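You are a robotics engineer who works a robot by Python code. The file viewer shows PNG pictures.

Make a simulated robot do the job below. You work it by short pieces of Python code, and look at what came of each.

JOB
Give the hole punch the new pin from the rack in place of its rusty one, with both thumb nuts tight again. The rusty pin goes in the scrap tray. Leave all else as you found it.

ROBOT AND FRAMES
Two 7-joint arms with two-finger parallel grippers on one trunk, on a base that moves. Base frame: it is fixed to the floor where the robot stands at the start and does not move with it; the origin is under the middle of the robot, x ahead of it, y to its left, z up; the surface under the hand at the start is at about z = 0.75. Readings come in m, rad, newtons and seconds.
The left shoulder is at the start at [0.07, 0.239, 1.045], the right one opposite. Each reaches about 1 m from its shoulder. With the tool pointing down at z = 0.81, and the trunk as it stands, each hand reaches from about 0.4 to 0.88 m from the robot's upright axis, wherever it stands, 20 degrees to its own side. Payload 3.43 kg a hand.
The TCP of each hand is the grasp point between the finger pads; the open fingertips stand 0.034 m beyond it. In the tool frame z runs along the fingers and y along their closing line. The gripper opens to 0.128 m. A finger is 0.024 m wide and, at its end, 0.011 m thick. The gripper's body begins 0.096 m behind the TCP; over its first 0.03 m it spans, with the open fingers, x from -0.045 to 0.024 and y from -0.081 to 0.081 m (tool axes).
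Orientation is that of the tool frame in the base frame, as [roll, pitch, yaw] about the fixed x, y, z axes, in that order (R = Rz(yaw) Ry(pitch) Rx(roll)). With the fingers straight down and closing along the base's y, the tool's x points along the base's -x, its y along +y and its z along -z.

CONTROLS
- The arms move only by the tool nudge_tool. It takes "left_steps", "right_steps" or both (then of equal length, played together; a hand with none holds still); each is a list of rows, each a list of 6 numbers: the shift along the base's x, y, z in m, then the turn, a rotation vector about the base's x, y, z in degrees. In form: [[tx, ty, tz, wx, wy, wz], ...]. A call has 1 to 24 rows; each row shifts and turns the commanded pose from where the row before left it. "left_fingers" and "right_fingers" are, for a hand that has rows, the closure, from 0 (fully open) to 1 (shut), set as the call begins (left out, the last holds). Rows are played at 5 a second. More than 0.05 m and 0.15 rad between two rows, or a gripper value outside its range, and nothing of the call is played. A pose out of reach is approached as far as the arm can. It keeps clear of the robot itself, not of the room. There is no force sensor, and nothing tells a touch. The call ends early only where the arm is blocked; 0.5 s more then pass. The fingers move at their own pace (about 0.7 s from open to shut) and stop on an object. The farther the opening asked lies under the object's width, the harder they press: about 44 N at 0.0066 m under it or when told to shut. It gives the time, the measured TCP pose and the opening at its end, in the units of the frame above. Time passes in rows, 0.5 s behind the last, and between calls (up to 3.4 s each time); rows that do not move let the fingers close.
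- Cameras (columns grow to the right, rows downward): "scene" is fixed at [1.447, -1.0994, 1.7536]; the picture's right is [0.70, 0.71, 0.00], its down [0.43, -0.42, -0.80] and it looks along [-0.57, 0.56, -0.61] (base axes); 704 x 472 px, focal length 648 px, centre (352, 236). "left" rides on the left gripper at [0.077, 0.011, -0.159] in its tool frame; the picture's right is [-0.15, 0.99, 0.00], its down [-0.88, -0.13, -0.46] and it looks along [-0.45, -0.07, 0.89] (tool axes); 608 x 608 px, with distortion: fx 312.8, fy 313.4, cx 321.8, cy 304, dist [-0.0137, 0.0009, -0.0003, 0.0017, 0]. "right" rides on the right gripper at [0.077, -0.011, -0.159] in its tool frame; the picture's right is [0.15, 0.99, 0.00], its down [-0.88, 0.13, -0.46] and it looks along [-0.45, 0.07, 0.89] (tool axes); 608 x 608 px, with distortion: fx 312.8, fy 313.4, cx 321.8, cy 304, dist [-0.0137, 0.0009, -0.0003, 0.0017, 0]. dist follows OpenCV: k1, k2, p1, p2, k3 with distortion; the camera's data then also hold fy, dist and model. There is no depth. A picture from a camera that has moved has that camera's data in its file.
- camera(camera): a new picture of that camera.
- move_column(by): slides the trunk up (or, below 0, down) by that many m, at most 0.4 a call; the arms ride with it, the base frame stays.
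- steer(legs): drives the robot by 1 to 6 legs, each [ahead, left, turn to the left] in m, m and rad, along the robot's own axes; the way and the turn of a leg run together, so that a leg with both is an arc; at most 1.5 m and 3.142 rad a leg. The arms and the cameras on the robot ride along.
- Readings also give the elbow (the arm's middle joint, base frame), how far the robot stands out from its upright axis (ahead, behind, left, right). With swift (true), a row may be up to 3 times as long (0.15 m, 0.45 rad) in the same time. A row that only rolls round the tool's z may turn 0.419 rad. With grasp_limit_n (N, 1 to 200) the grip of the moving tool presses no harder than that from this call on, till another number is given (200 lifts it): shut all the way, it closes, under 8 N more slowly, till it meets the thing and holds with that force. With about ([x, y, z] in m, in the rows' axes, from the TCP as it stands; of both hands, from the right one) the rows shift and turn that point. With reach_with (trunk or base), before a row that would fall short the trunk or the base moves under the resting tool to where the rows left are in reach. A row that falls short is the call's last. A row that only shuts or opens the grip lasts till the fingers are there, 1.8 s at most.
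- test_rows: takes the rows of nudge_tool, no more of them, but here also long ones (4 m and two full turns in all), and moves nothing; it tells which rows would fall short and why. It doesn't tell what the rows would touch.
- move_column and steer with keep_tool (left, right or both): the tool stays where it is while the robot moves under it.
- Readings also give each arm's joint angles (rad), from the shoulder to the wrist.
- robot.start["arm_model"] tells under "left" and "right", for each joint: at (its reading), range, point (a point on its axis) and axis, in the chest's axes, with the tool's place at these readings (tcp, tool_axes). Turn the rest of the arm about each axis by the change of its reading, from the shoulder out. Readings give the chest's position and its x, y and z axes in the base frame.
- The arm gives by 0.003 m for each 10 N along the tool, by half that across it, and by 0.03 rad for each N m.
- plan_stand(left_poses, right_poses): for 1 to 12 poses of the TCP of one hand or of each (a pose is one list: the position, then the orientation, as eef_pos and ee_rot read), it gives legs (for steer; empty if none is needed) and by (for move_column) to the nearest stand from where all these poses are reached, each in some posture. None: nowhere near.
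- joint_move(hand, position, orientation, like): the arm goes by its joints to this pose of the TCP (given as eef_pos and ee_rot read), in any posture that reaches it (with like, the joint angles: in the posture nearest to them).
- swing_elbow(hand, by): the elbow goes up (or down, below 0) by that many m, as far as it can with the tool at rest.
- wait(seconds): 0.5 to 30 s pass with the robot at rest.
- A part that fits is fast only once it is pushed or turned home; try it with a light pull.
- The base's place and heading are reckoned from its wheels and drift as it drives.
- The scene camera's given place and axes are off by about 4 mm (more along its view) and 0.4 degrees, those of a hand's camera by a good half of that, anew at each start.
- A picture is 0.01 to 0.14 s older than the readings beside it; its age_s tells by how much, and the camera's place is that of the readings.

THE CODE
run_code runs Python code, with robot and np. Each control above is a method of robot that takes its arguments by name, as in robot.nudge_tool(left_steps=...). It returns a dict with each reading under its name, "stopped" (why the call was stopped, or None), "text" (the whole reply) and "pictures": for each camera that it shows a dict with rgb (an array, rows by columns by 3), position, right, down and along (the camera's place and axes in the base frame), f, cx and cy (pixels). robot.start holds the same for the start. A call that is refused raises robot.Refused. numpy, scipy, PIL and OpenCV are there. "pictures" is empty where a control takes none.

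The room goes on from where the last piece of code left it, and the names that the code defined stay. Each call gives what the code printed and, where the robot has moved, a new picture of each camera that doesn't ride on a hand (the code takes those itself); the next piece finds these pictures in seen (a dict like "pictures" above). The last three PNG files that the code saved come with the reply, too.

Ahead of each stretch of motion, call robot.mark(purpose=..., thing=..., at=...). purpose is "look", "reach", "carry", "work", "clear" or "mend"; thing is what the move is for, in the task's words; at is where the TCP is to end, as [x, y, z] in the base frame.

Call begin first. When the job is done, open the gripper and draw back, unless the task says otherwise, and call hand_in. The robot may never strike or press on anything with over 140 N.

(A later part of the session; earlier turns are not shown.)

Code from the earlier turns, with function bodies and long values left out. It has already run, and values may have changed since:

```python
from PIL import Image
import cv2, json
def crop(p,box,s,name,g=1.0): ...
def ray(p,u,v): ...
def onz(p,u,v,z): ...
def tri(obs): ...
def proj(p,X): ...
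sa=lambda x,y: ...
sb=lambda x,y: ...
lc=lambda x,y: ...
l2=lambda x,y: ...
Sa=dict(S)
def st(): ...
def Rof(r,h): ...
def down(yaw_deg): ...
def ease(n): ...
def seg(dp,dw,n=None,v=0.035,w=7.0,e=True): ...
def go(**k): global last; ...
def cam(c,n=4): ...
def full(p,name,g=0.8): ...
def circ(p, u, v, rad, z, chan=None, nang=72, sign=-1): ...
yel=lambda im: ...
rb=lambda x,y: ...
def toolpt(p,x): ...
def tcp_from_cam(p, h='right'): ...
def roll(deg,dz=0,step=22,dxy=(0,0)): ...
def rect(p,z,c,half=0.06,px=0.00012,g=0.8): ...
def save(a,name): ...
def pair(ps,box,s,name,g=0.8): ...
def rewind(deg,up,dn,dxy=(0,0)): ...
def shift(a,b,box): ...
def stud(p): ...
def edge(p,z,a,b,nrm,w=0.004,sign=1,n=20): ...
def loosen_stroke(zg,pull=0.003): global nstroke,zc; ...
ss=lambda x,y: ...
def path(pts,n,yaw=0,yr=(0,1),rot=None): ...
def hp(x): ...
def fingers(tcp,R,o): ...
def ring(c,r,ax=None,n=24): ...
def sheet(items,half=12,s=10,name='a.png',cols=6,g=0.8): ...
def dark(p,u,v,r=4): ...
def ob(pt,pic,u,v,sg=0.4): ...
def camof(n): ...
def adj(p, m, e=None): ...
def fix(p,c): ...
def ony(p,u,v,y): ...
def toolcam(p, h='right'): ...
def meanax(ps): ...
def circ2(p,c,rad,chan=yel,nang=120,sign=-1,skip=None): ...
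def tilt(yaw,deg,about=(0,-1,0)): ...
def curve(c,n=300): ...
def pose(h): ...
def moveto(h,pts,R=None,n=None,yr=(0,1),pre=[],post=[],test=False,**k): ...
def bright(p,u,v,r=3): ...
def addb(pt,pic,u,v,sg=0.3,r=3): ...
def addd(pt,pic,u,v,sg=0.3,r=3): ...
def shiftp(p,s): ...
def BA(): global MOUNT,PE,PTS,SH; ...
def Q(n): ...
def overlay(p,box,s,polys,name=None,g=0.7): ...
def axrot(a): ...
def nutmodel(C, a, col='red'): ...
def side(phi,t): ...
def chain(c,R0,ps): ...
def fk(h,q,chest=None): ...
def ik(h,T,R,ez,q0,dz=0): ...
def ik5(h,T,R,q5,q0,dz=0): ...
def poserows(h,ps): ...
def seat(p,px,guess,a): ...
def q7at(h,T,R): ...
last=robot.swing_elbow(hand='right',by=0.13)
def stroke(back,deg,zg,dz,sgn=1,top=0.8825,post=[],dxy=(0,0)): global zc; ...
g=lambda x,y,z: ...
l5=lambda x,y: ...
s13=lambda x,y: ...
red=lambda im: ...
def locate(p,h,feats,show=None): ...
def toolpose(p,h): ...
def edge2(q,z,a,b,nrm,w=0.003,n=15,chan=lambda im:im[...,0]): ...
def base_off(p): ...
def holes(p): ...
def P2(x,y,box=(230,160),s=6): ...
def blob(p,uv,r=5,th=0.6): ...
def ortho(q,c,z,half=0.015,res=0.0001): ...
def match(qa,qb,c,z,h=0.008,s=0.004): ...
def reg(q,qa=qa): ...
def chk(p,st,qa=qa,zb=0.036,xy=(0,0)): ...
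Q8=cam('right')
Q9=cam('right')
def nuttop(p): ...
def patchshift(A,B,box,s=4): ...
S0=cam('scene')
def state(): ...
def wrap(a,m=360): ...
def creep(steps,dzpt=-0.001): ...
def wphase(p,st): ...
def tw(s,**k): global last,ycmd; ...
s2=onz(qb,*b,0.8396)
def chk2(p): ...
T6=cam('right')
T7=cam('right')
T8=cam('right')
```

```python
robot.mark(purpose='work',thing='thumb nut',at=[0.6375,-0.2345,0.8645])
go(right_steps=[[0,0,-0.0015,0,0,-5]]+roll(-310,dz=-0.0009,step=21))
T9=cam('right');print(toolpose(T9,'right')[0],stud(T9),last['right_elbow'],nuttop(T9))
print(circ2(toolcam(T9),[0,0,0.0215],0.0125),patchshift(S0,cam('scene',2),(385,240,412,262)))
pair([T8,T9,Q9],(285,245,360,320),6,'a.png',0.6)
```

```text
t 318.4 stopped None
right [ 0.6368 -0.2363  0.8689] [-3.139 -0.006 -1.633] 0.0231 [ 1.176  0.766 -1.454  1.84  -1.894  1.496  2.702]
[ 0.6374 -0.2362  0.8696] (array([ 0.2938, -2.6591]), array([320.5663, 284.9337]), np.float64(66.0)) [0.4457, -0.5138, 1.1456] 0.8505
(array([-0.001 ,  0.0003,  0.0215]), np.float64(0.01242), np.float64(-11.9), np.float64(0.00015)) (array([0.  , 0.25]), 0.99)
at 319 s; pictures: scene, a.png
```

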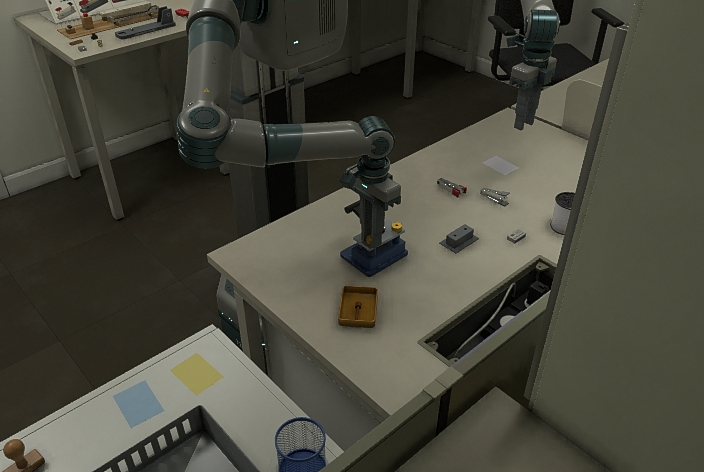

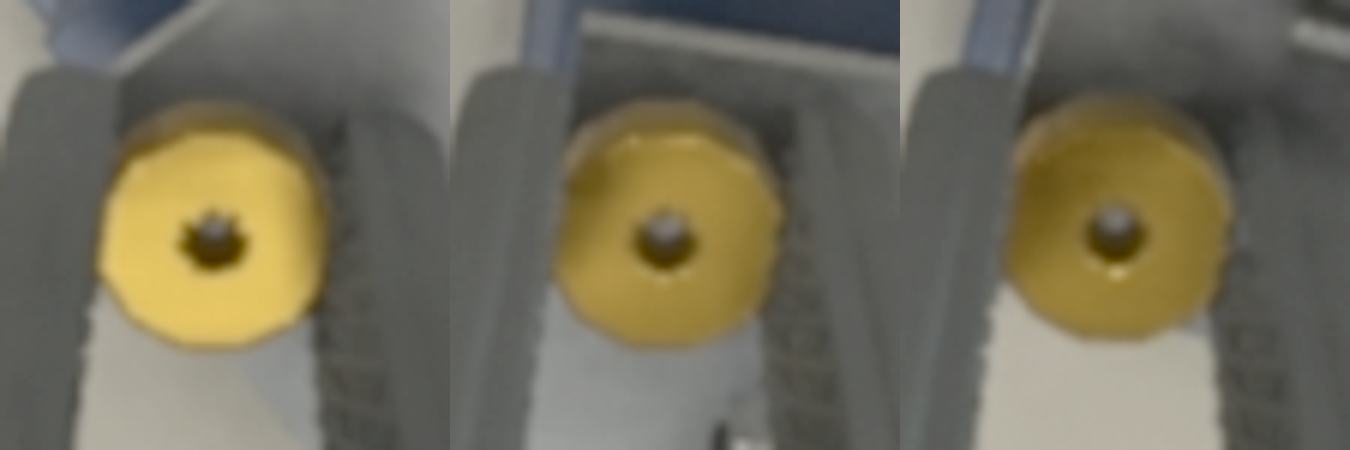

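```python
zc=0.8650
pa,pb=stroke(315,315,0.8675,-0.0015,sgn=-1,dxy=(0.0003,0.0005))
for p in (pa,pb): print(toolpose(p,'right')[0],stud(p),nuttop(p))
h2=[pa,pb]
if last['stopped'] is None and last['right_opening']<0.0235:
    zc=float(np.clip(toolpose(pa,'right')[0][2]-0.0015,0.863,0.868))
    pa,pb=stroke(315,315,0.8660,-0.0010,sgn=-1)
    for p in (pa,pb): print(toolpose(p,'right')[0],stud(p),nuttop(p))
    h2+=[pa,pb]
print(last['right_elbow'],patchshift(S0,cam('scene',2),(385,240,412,262)))
pair(h2,(285,245,360,320),4.5,'a.png',0.8)
```

```text
t 323.2 stopped None
right [ 0.6377 -0.2343  0.8748] [ 3.132  0.006 -2.42 ] 0.0307 [ 1.466  0.756 -1.847  1.841 -1.738  1.248 -2.74 ]
t 323.7 stopped None
right [ 0.638  -0.2339  0.8748] [-3.141  0.    -2.419] 0.0229 [ 1.47   0.75  -1.85   1.84  -1.744  1.257 -2.738]
t 327.2 stopped None
right [ 0.6374 -0.2344  0.8739] [-3.138  0.001 -1.628] 0.0229 [ 1.15   0.764 -1.403  1.843 -1.899  1.524  2.686]
    (array([ 0.0032, -0.0003,  0.0215]), np.float64(0.01179), np.float64(8.9), np.float64(0.0001)) 0.8742
    (array([ 0.0031, -0.    ,  0.0215]), np.float64(0.01199), np.float64(11.3), np.float64(0.00012)) 0.873
[ 0.6377 -0.2338  0.8741] (array([-0.2602, -2.8693]), array([320.5193, 278.7465]), np.float64(158.0)) 0.8452
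[ 0.6379 -0.2334  0.8729] (array([-0.2525, -2.517 ]), array([320.9306, 278.8841]), np.float64(95.0)) 0.8441
t 331.9 stopped None
right [ 0.6372 -0.2344  0.8634] [-3.138  0.001 -2.425] 0.0307 [ 1.415  0.757 -1.81   1.838 -1.785  1.267 -2.73 ]
t 332.4 stopped None
right [ 0.6355 -0.2341  0.8643] [-3.137  0.004 -2.421] 0.0227 [ 1.415  0.756 -1.812  1.84  -1.789  1.267 -2.728]
t 335.8 stopped None
right [ 0.6373 -0.235   0.8645] [ 3.141 -0.003 -1.633] 0.0227 [ 1.103  0.757 -1.356  1.834 -1.927  1.546  2.677]
    (array([-0.0021,  0.0003,  0.0215]), np.float64(0.01245), np.float64(-10.1), np.float64(0.00015)) 0.8634
    (array([-0.0018,  0.0006,  0.0215]), np.float64(0.0126), np.float64(-11.0), np.float64(0.00014)) 0.864
[ 0.6365 -0.2332  0.8636] (array([ 0.0311, -2.7905]), array([320.3188, 286.439 ]), np.float64(173.0)) 0.847
[ 0.6358 -0.2348  0.8639] (array([-0.4465, -2.3617]), array([320.8278, 285.9885]), np.float64(99.0)) 0.8465
[0.4389, -0.5117, 1.1231] (array([0.   , 0.125]), 0.99)
at 336 s; pictures: scene, a.png
```

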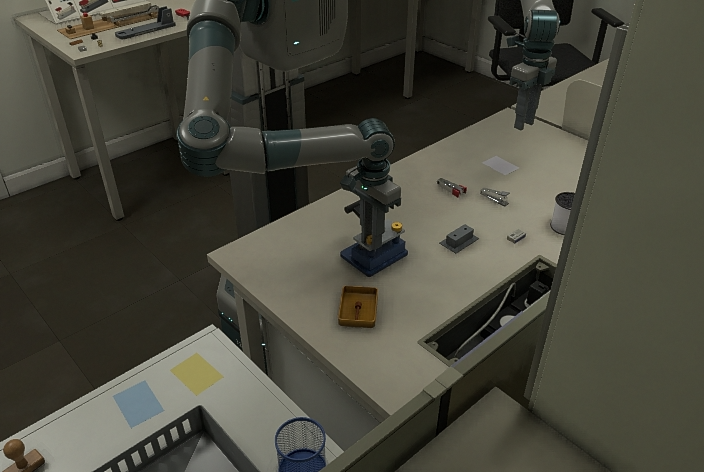

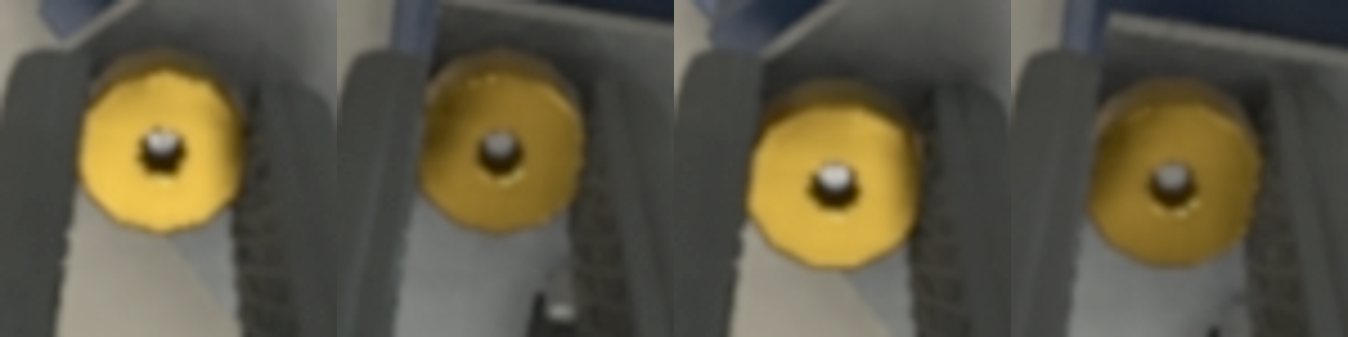

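```python
def regrip(back,zg,dxy=(0,0),op=0.775):
    global zc
    go(right_steps=rewind(back,0.8825-zc,0.8825-zg,dxy),right_fingers=op)
    ok=abs(last['right_eef_pos'][2]-zg)<0.004
    zc=zg
    if ok: go(right_steps=[[0]*6],right_fingers=1.0)
    return ok
zc=0.8628
if regrip(315,0.8655,dxy=(0.0005,-0.0003)):
    pa=cam('right')
    go(right_steps=roll(-315,dz=-0.0009,step=23.5));pb=cam('right')
    for p in (pa,pb): print(toolpose(p,'right')[0],stud(p),nuttop(p),circ2(toolcam(p),[0,0,0.0215],0.0125)[2])
    pair([pa,pb],(285,245,360,320),6,'a.png',0.8)
print(last['right_elbow'],patchshift(S0,cam('scene',2),(385,240,412,262)))
```

```text
t 340.2 stopped None
right [ 0.6376 -0.2355  0.8648] [-3.141 -0.003 -2.423] 0.0289 [ 1.388  0.759 -1.765  1.833 -1.791  1.3   -2.744]
t 340.7 stopped None
right [ 0.6369 -0.2349  0.8649] [ 3.14  -0.003 -2.423] 0.0229 [ 1.386  0.759 -1.765  1.831 -1.789  1.299 -2.744]
t 344.1 stopped None
right [ 0.6355 -0.2344  0.8637] [-3.14  -0.003 -1.641] 0.0229 [ 1.054  0.747 -1.288  1.833 -1.955  1.588  2.669]
[ 0.6374 -0.2357  0.8655] (array([-0.1797, -2.3919]), array([320.5598, 284.7409]), np.float64(226.0)) 0.8461 8.9
[ 0.6376 -0.2337  0.864 ] (array([-0.4817, -2.0019]), array([320.7386, 284.5136]), np.float64(120.0)) 0.8443 10.4
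[0.4355, -0.507, 1.1067] (array([0.   , 0.125]), 0.99)
at 344 s; pictures: scene, a.png
```

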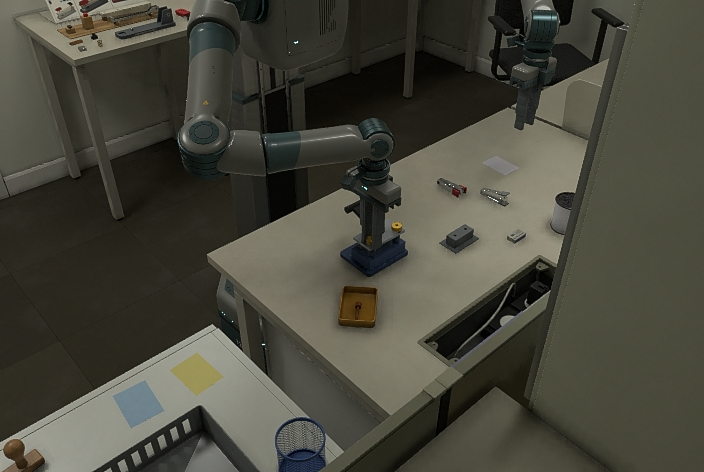

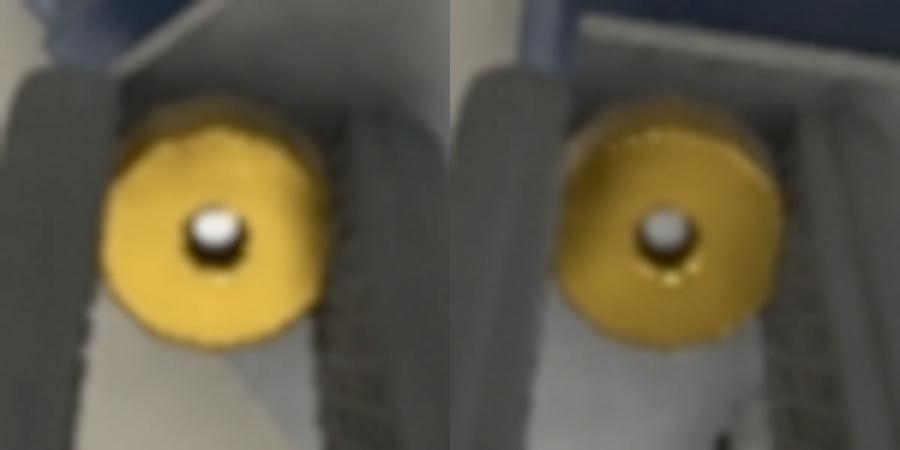

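```python
BOX=(385,240,412,262)
def creep2(steps,dzpt=-0.001):
    global last
    p,y0,o0,f0=state();tot=0;print('start',round(y0,2),o0,f0)
    for s in steps:
        r=last=robot.nudge_tool(right_steps=roll(-s,dz=dzpt*s/360,step=20));tot+=s
        p,y,o,f=state();sh=patchshift(S0,cam('scene',2),BOX)
        lag=wrap(y-(y0-tot))
        print(tot,'lag',round(lag,2),'open',o,'phase',round(wrap(f-f0,30),1),'punch',sh,r['stopped'],'q7',r['right_joint angles'][6],'z',r['right_eef_pos'][2],wphase(p,s2)[2])
        if r['stopped'] or lag>2 or o-o0>0.0006 or abs(wrap(f-f0,30))>7 or np.abs(sh[0]).max()>0.6: break
    return p
zc=0.8643
if regrip(315,0.8648):
    p=creep2([160,100,55])
    print(stud(p),nuttop(p),last['right_elbow'])
    pair([p],(285,245,360,320),6,'a.png',0.8)
```

```text
t 348.7 stopped None
right [ 0.6366 -0.2351  0.8647] [-3.141 -0.001 -2.424] 0.0288 [ 1.381  0.761 -1.752  1.836 -1.796  1.307 -2.74 ]
t 349.2 stopped None
right [ 0.6363 -0.2348  0.8647] [-3.141 -0.001 -2.424] 0.0229 [ 1.381  0.761 -1.752  1.836 -1.794  1.307 -2.74 ]
start -138.88 0.0229 -9.2
160 lag -0.04 open 0.0229 phase 0.0 punch (array([0.   , 0.125]), 0.99) None q7 0.014 z 0.8643 10.5
260 lag 0.44 open 0.0229 phase 4.1 punch (array([0.   , 0.125]), 0.99) None q7 1.714 z 0.8635 -5.9
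315 lag 0.66 open 0.023 phase -1.4 punch (array([0.   , 0.125]), 0.99) None q7 2.646 z 0.8635 7.3
(array([-0.386 , -1.6794]), array([320.7213, 283.6958]), np.float64(118.0)) 0.8426 [0.4293, -0.5057, 1.1015]
at 354 s; pictures: scene, a.png
```

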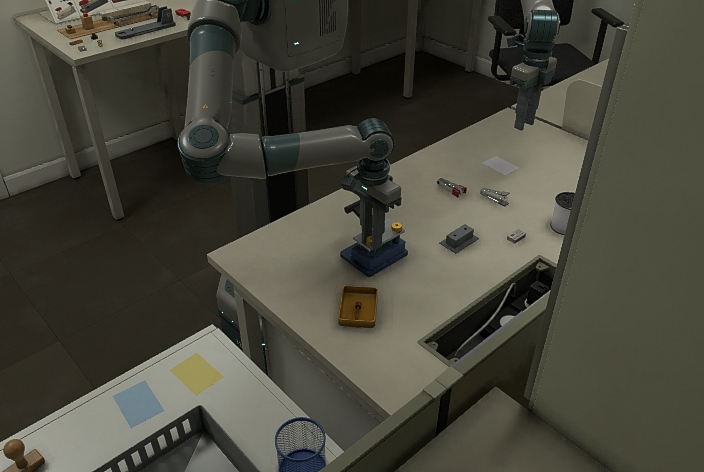

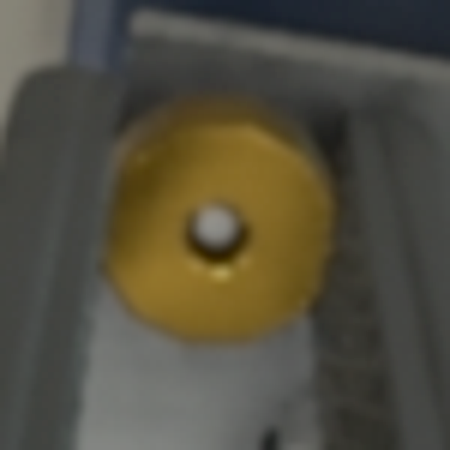

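```python
zc=0.8637
go(right_steps=rewind(180,0.8825-zc,0.8825-0.8645),right_fingers=0.775)
go(right_steps=[[0]*6],right_fingers=1.0,grasp_limit_n=200)
p=creep2([55]+[17]*7)
print(stud(p),nuttop(p),last['right_elbow'])
pair([p],(285,245,360,320),6,'a.png',0.8)
```

```text
t 357.6 stopped None
right [ 0.6364 -0.2346  0.8637] [-3.136 -0.001  1.505] 0.0291 [ 1.241  0.768 -1.553  1.833 -1.855  1.429 -0.424]
t 358.4 stopped None
right [ 0.6365 -0.2347  0.8639] [-3.14   0.001  1.506] 0.0231 [ 1.241  0.77  -1.553  1.834 -1.857  1.428 -0.424]
start 86.29 0.0231 -10.2
55 lag 0.97 open 0.0236 phase -3.9 punch (array([0.   , 0.125]), 0.99) None q7 0.503 z 0.8638 -13.7
72 lag 1.13 open 0.0237 phase -5.5 punch (array([0.   , 0.125]), 0.99) None q7 0.796 z 0.8625 1.2
89 lag 0.42 open 0.0246 phase 7.5 punch (array([0.   , 0.125]), 0.99) None q7 1.094 z 0.8625 -0.5
(array([-0.1163, -1.9423]), array([320.5682, 284.0934]), np.float64(59.0)) 0.8427 [0.44, -0.5104, 1.1285]
at 361 s; pictures: scene, a.png
```

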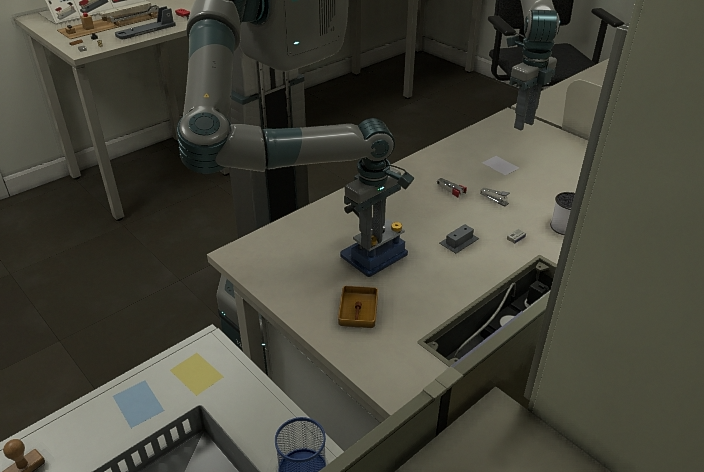

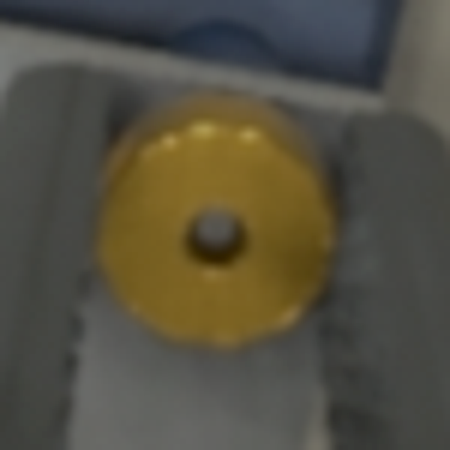

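```python
ycmd=-3.0
ps=[tw(24),tw(12)]
pair(ps,(285,245,360,320),6,'a.png',0.8)
```

```text
-27.0 lag 1.33 0.0231 world phase -4.1 0.00018 z 0.8631 (array([0.   , 0.125]), 0.99) None
-39.0 lag 0.9 0.0246 world phase -2.2 0.00011 z 0.8632 (array([0.   , 0.125]), 0.99) None
at 363 s; pictures: scene, a.png
```

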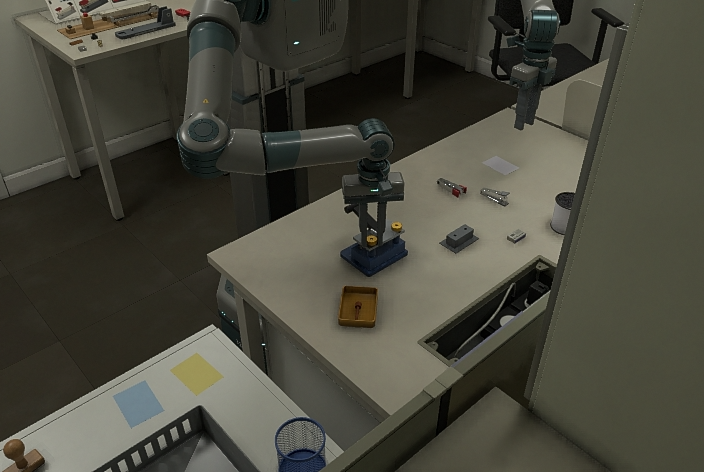

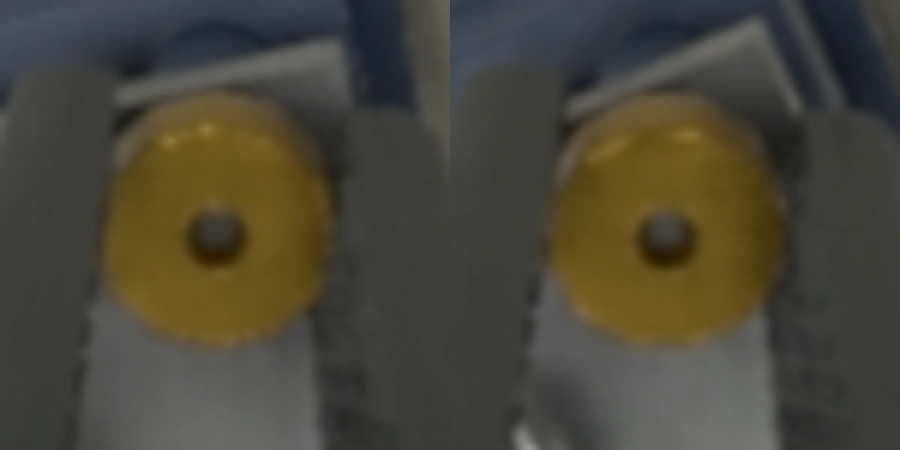

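```python
robot.mark(purpose='clear',thing='hole punch',at=[0.64,-0.29,0.99])
c0=pose('right')[0]
rows=[[0]*6]*2+path([c0,[c0[0],c0[1]-0.002,0.91],[0.64,-0.29,0.99]],8)
go(right_steps=rows,right_fingers=0.0,left_steps=[[0]*6]*len(rows),left_fingers=0.0)
F1=cam('right');SF=cam('scene',6)
full(F1,'a.png')
pair([Sa,SF],(325,180,425,290),6.5,'b.png',0.7)
pair([Sa,SF],(300,130,620,400),2.2,'c.png',0.8)
```

```text
t 366.1 stopped None
left [0.6611 0.3217 0.9695] [-3.141  0.     3.095] 0.1281 [ 1.489  0.925 -1.609  1.813  1.496 -1.477  0.846]
right [ 0.6391 -0.2901  0.9914] [-3.14  -0.003 -0.675] 0.128 [ 1.257  0.88  -1.227  1.913 -1.735  1.726  1.66 ]
at 366 s; pictures: scene, a.png, b.png, c.png
```

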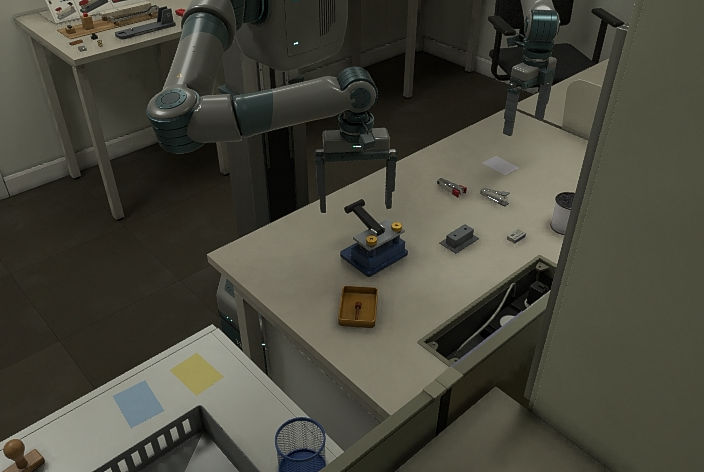

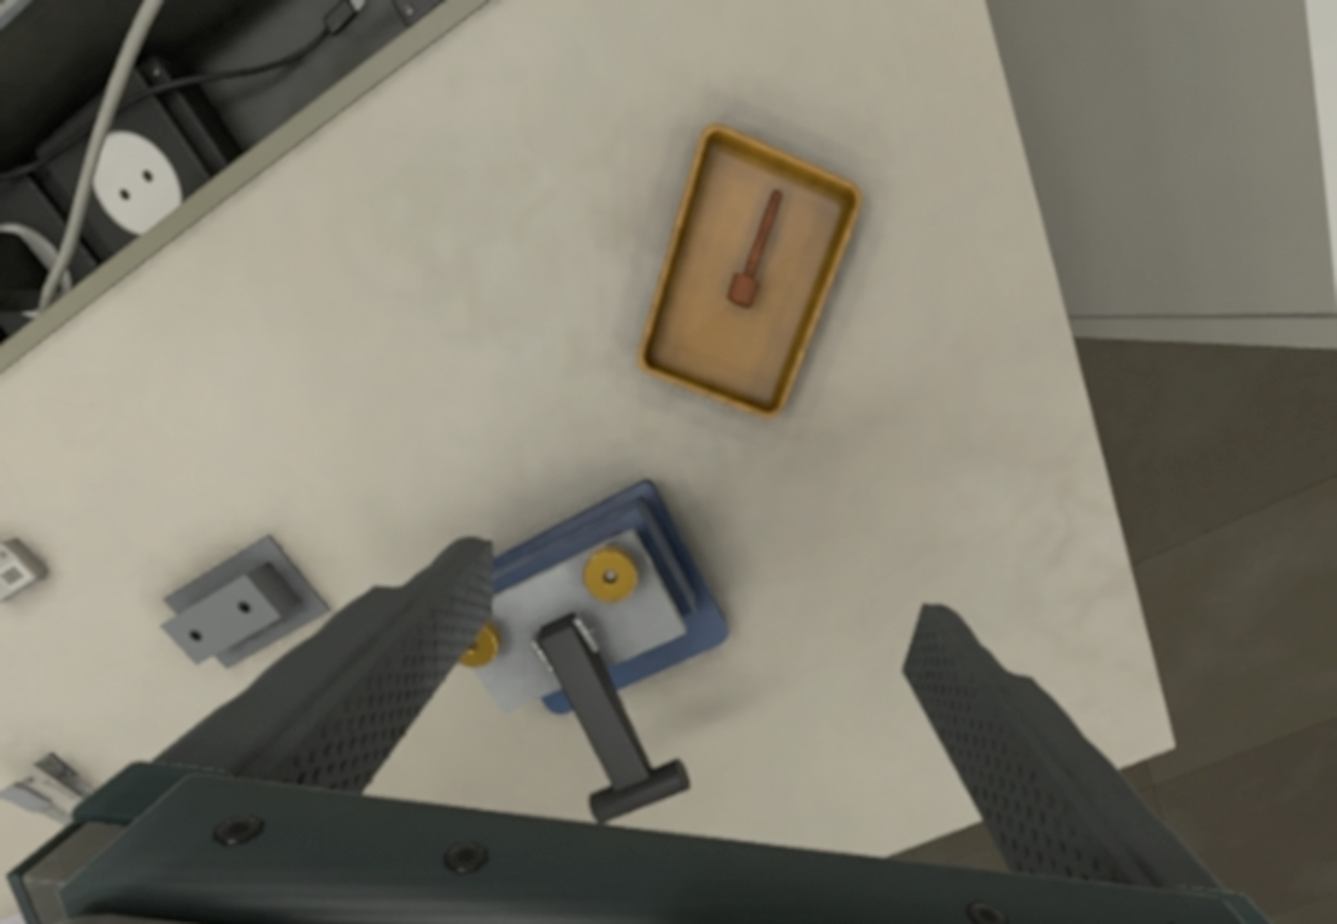

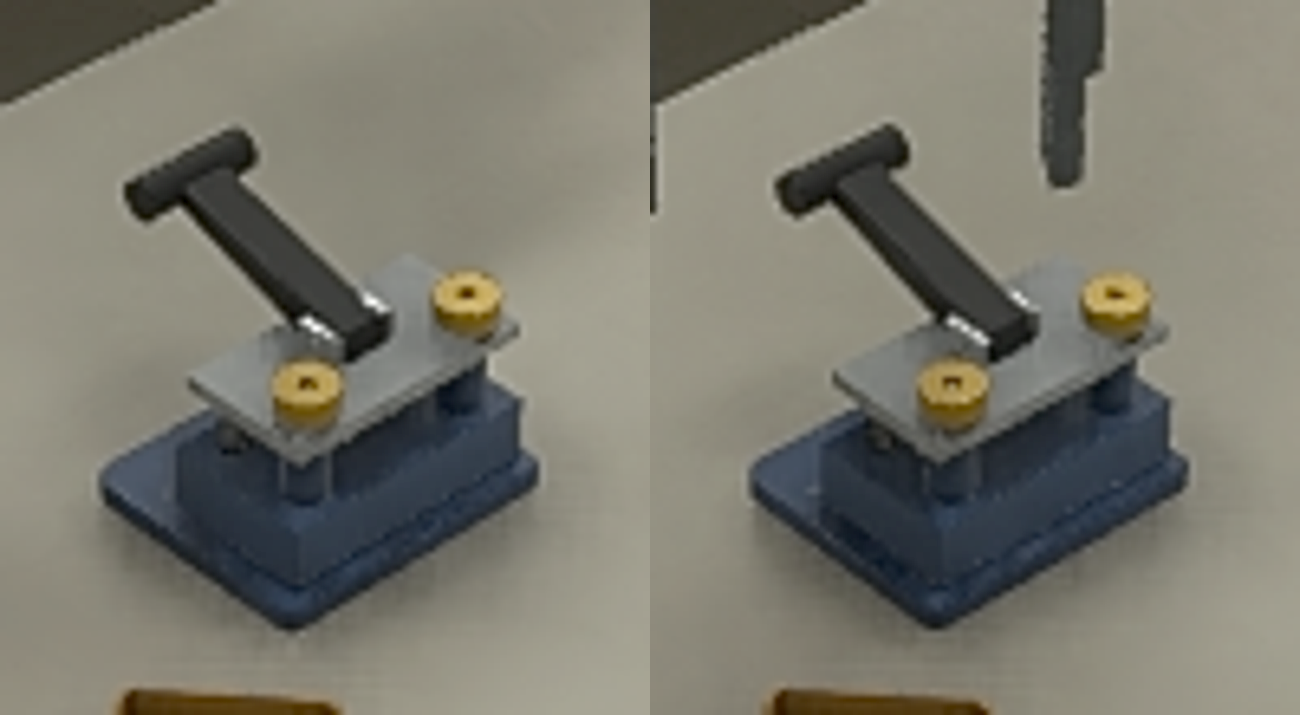

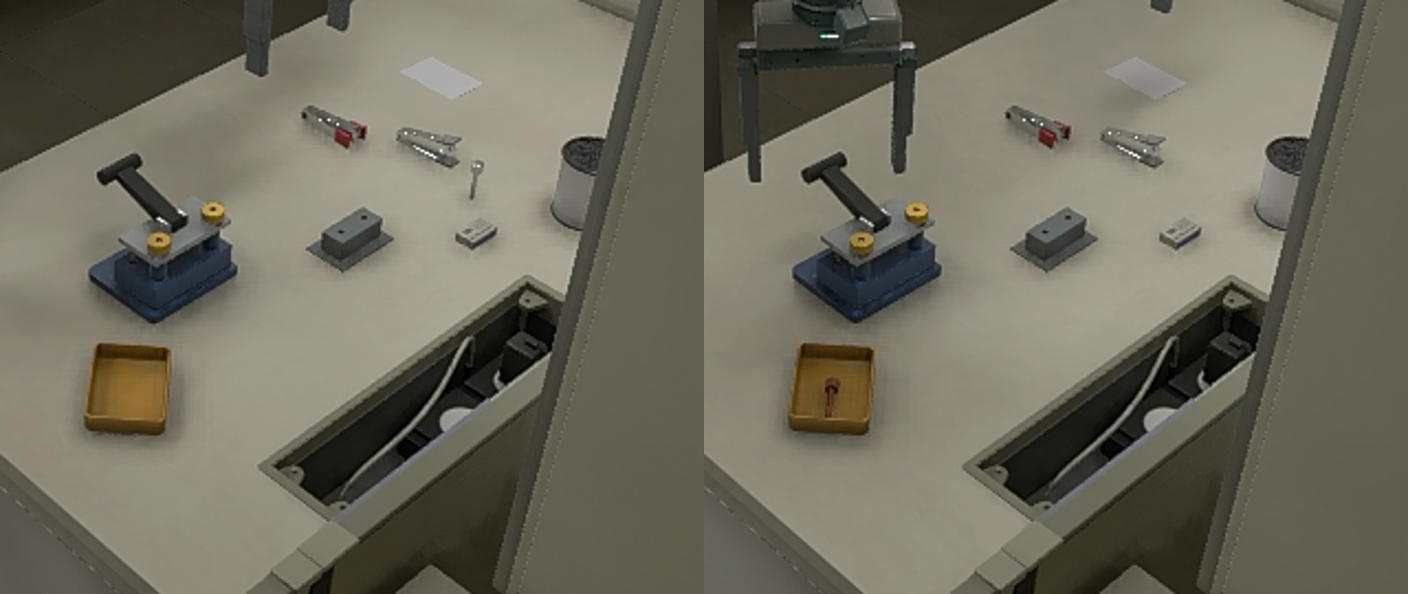

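```python
for n,b in dict(nutL=(390,220,404,233),nutR=(365,234,379,248),plateR=(352,234,364,246),base=(338,252,410,280),lever=(343,198,368,216),rack=(438,223,481,255),tray=(336,284,381,296),rem1=(434,175,470,199),rem2=(478,186,512,208),box=(505,227,528,245),card=(480,154,521,177)).items():
    print(n,patchshift(Sa,SF,b))
A=Sa['rgb'].astype(float);B=SF['rgb'].astype(float);B*=np.median(A,(0,1))/np.median(B,(0,1))
D=np.clip(np.abs(cv2.GaussianBlur(A-B,(0,0),0.8)).max(2)*5,0,255).astype(np.uint8)
Image.fromarray(D).resize((1408,944)).save('a.png')
```

```text
nutL (array([-0.125,  0.125]), 0.96)
nutR (array([-0.75 , -0.125]), 0.94)
plateR (array([-0.375, -0.25 ]), 0.92)
base (array([-0.125, -0.25 ]), 0.98)
lever (array([ 0.25, -0.5 ]), 0.98)
rack (array([0., 0.]), 1.0)
tray (array([0., 0.]), 0.99)
rem1 (array([0., 0.]), 0.98)
rem2 (array([0., 0.]), 0.98)
box (array([0., 0.]), 1.0)
card (array([ 0.   , -0.125]), 0.73)
at 366 s; pictures: a.png
```

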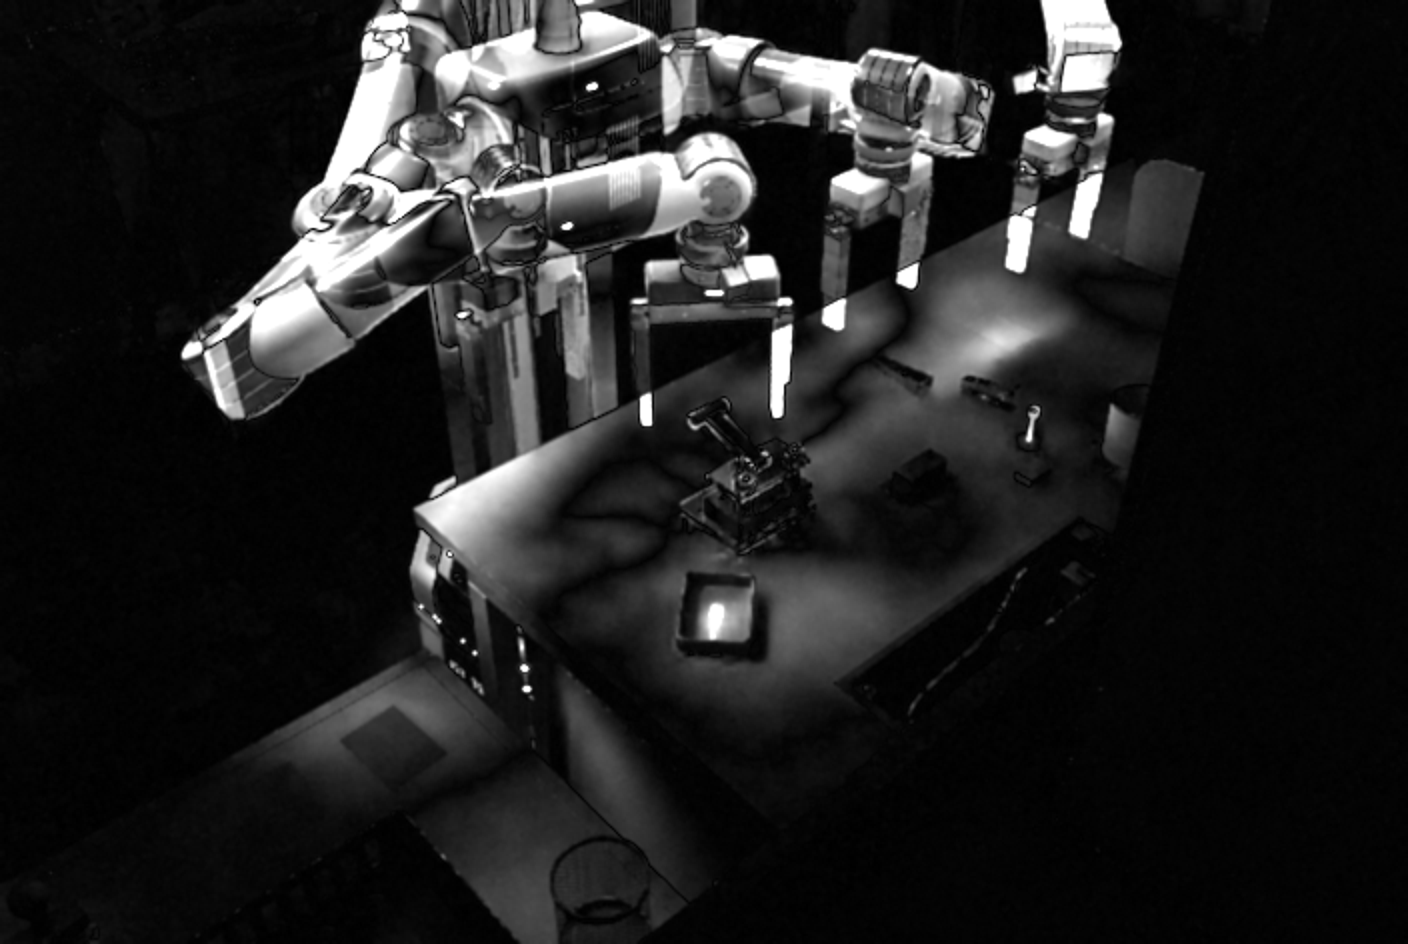

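Request:
hand_in()

```text
Handed in.
```

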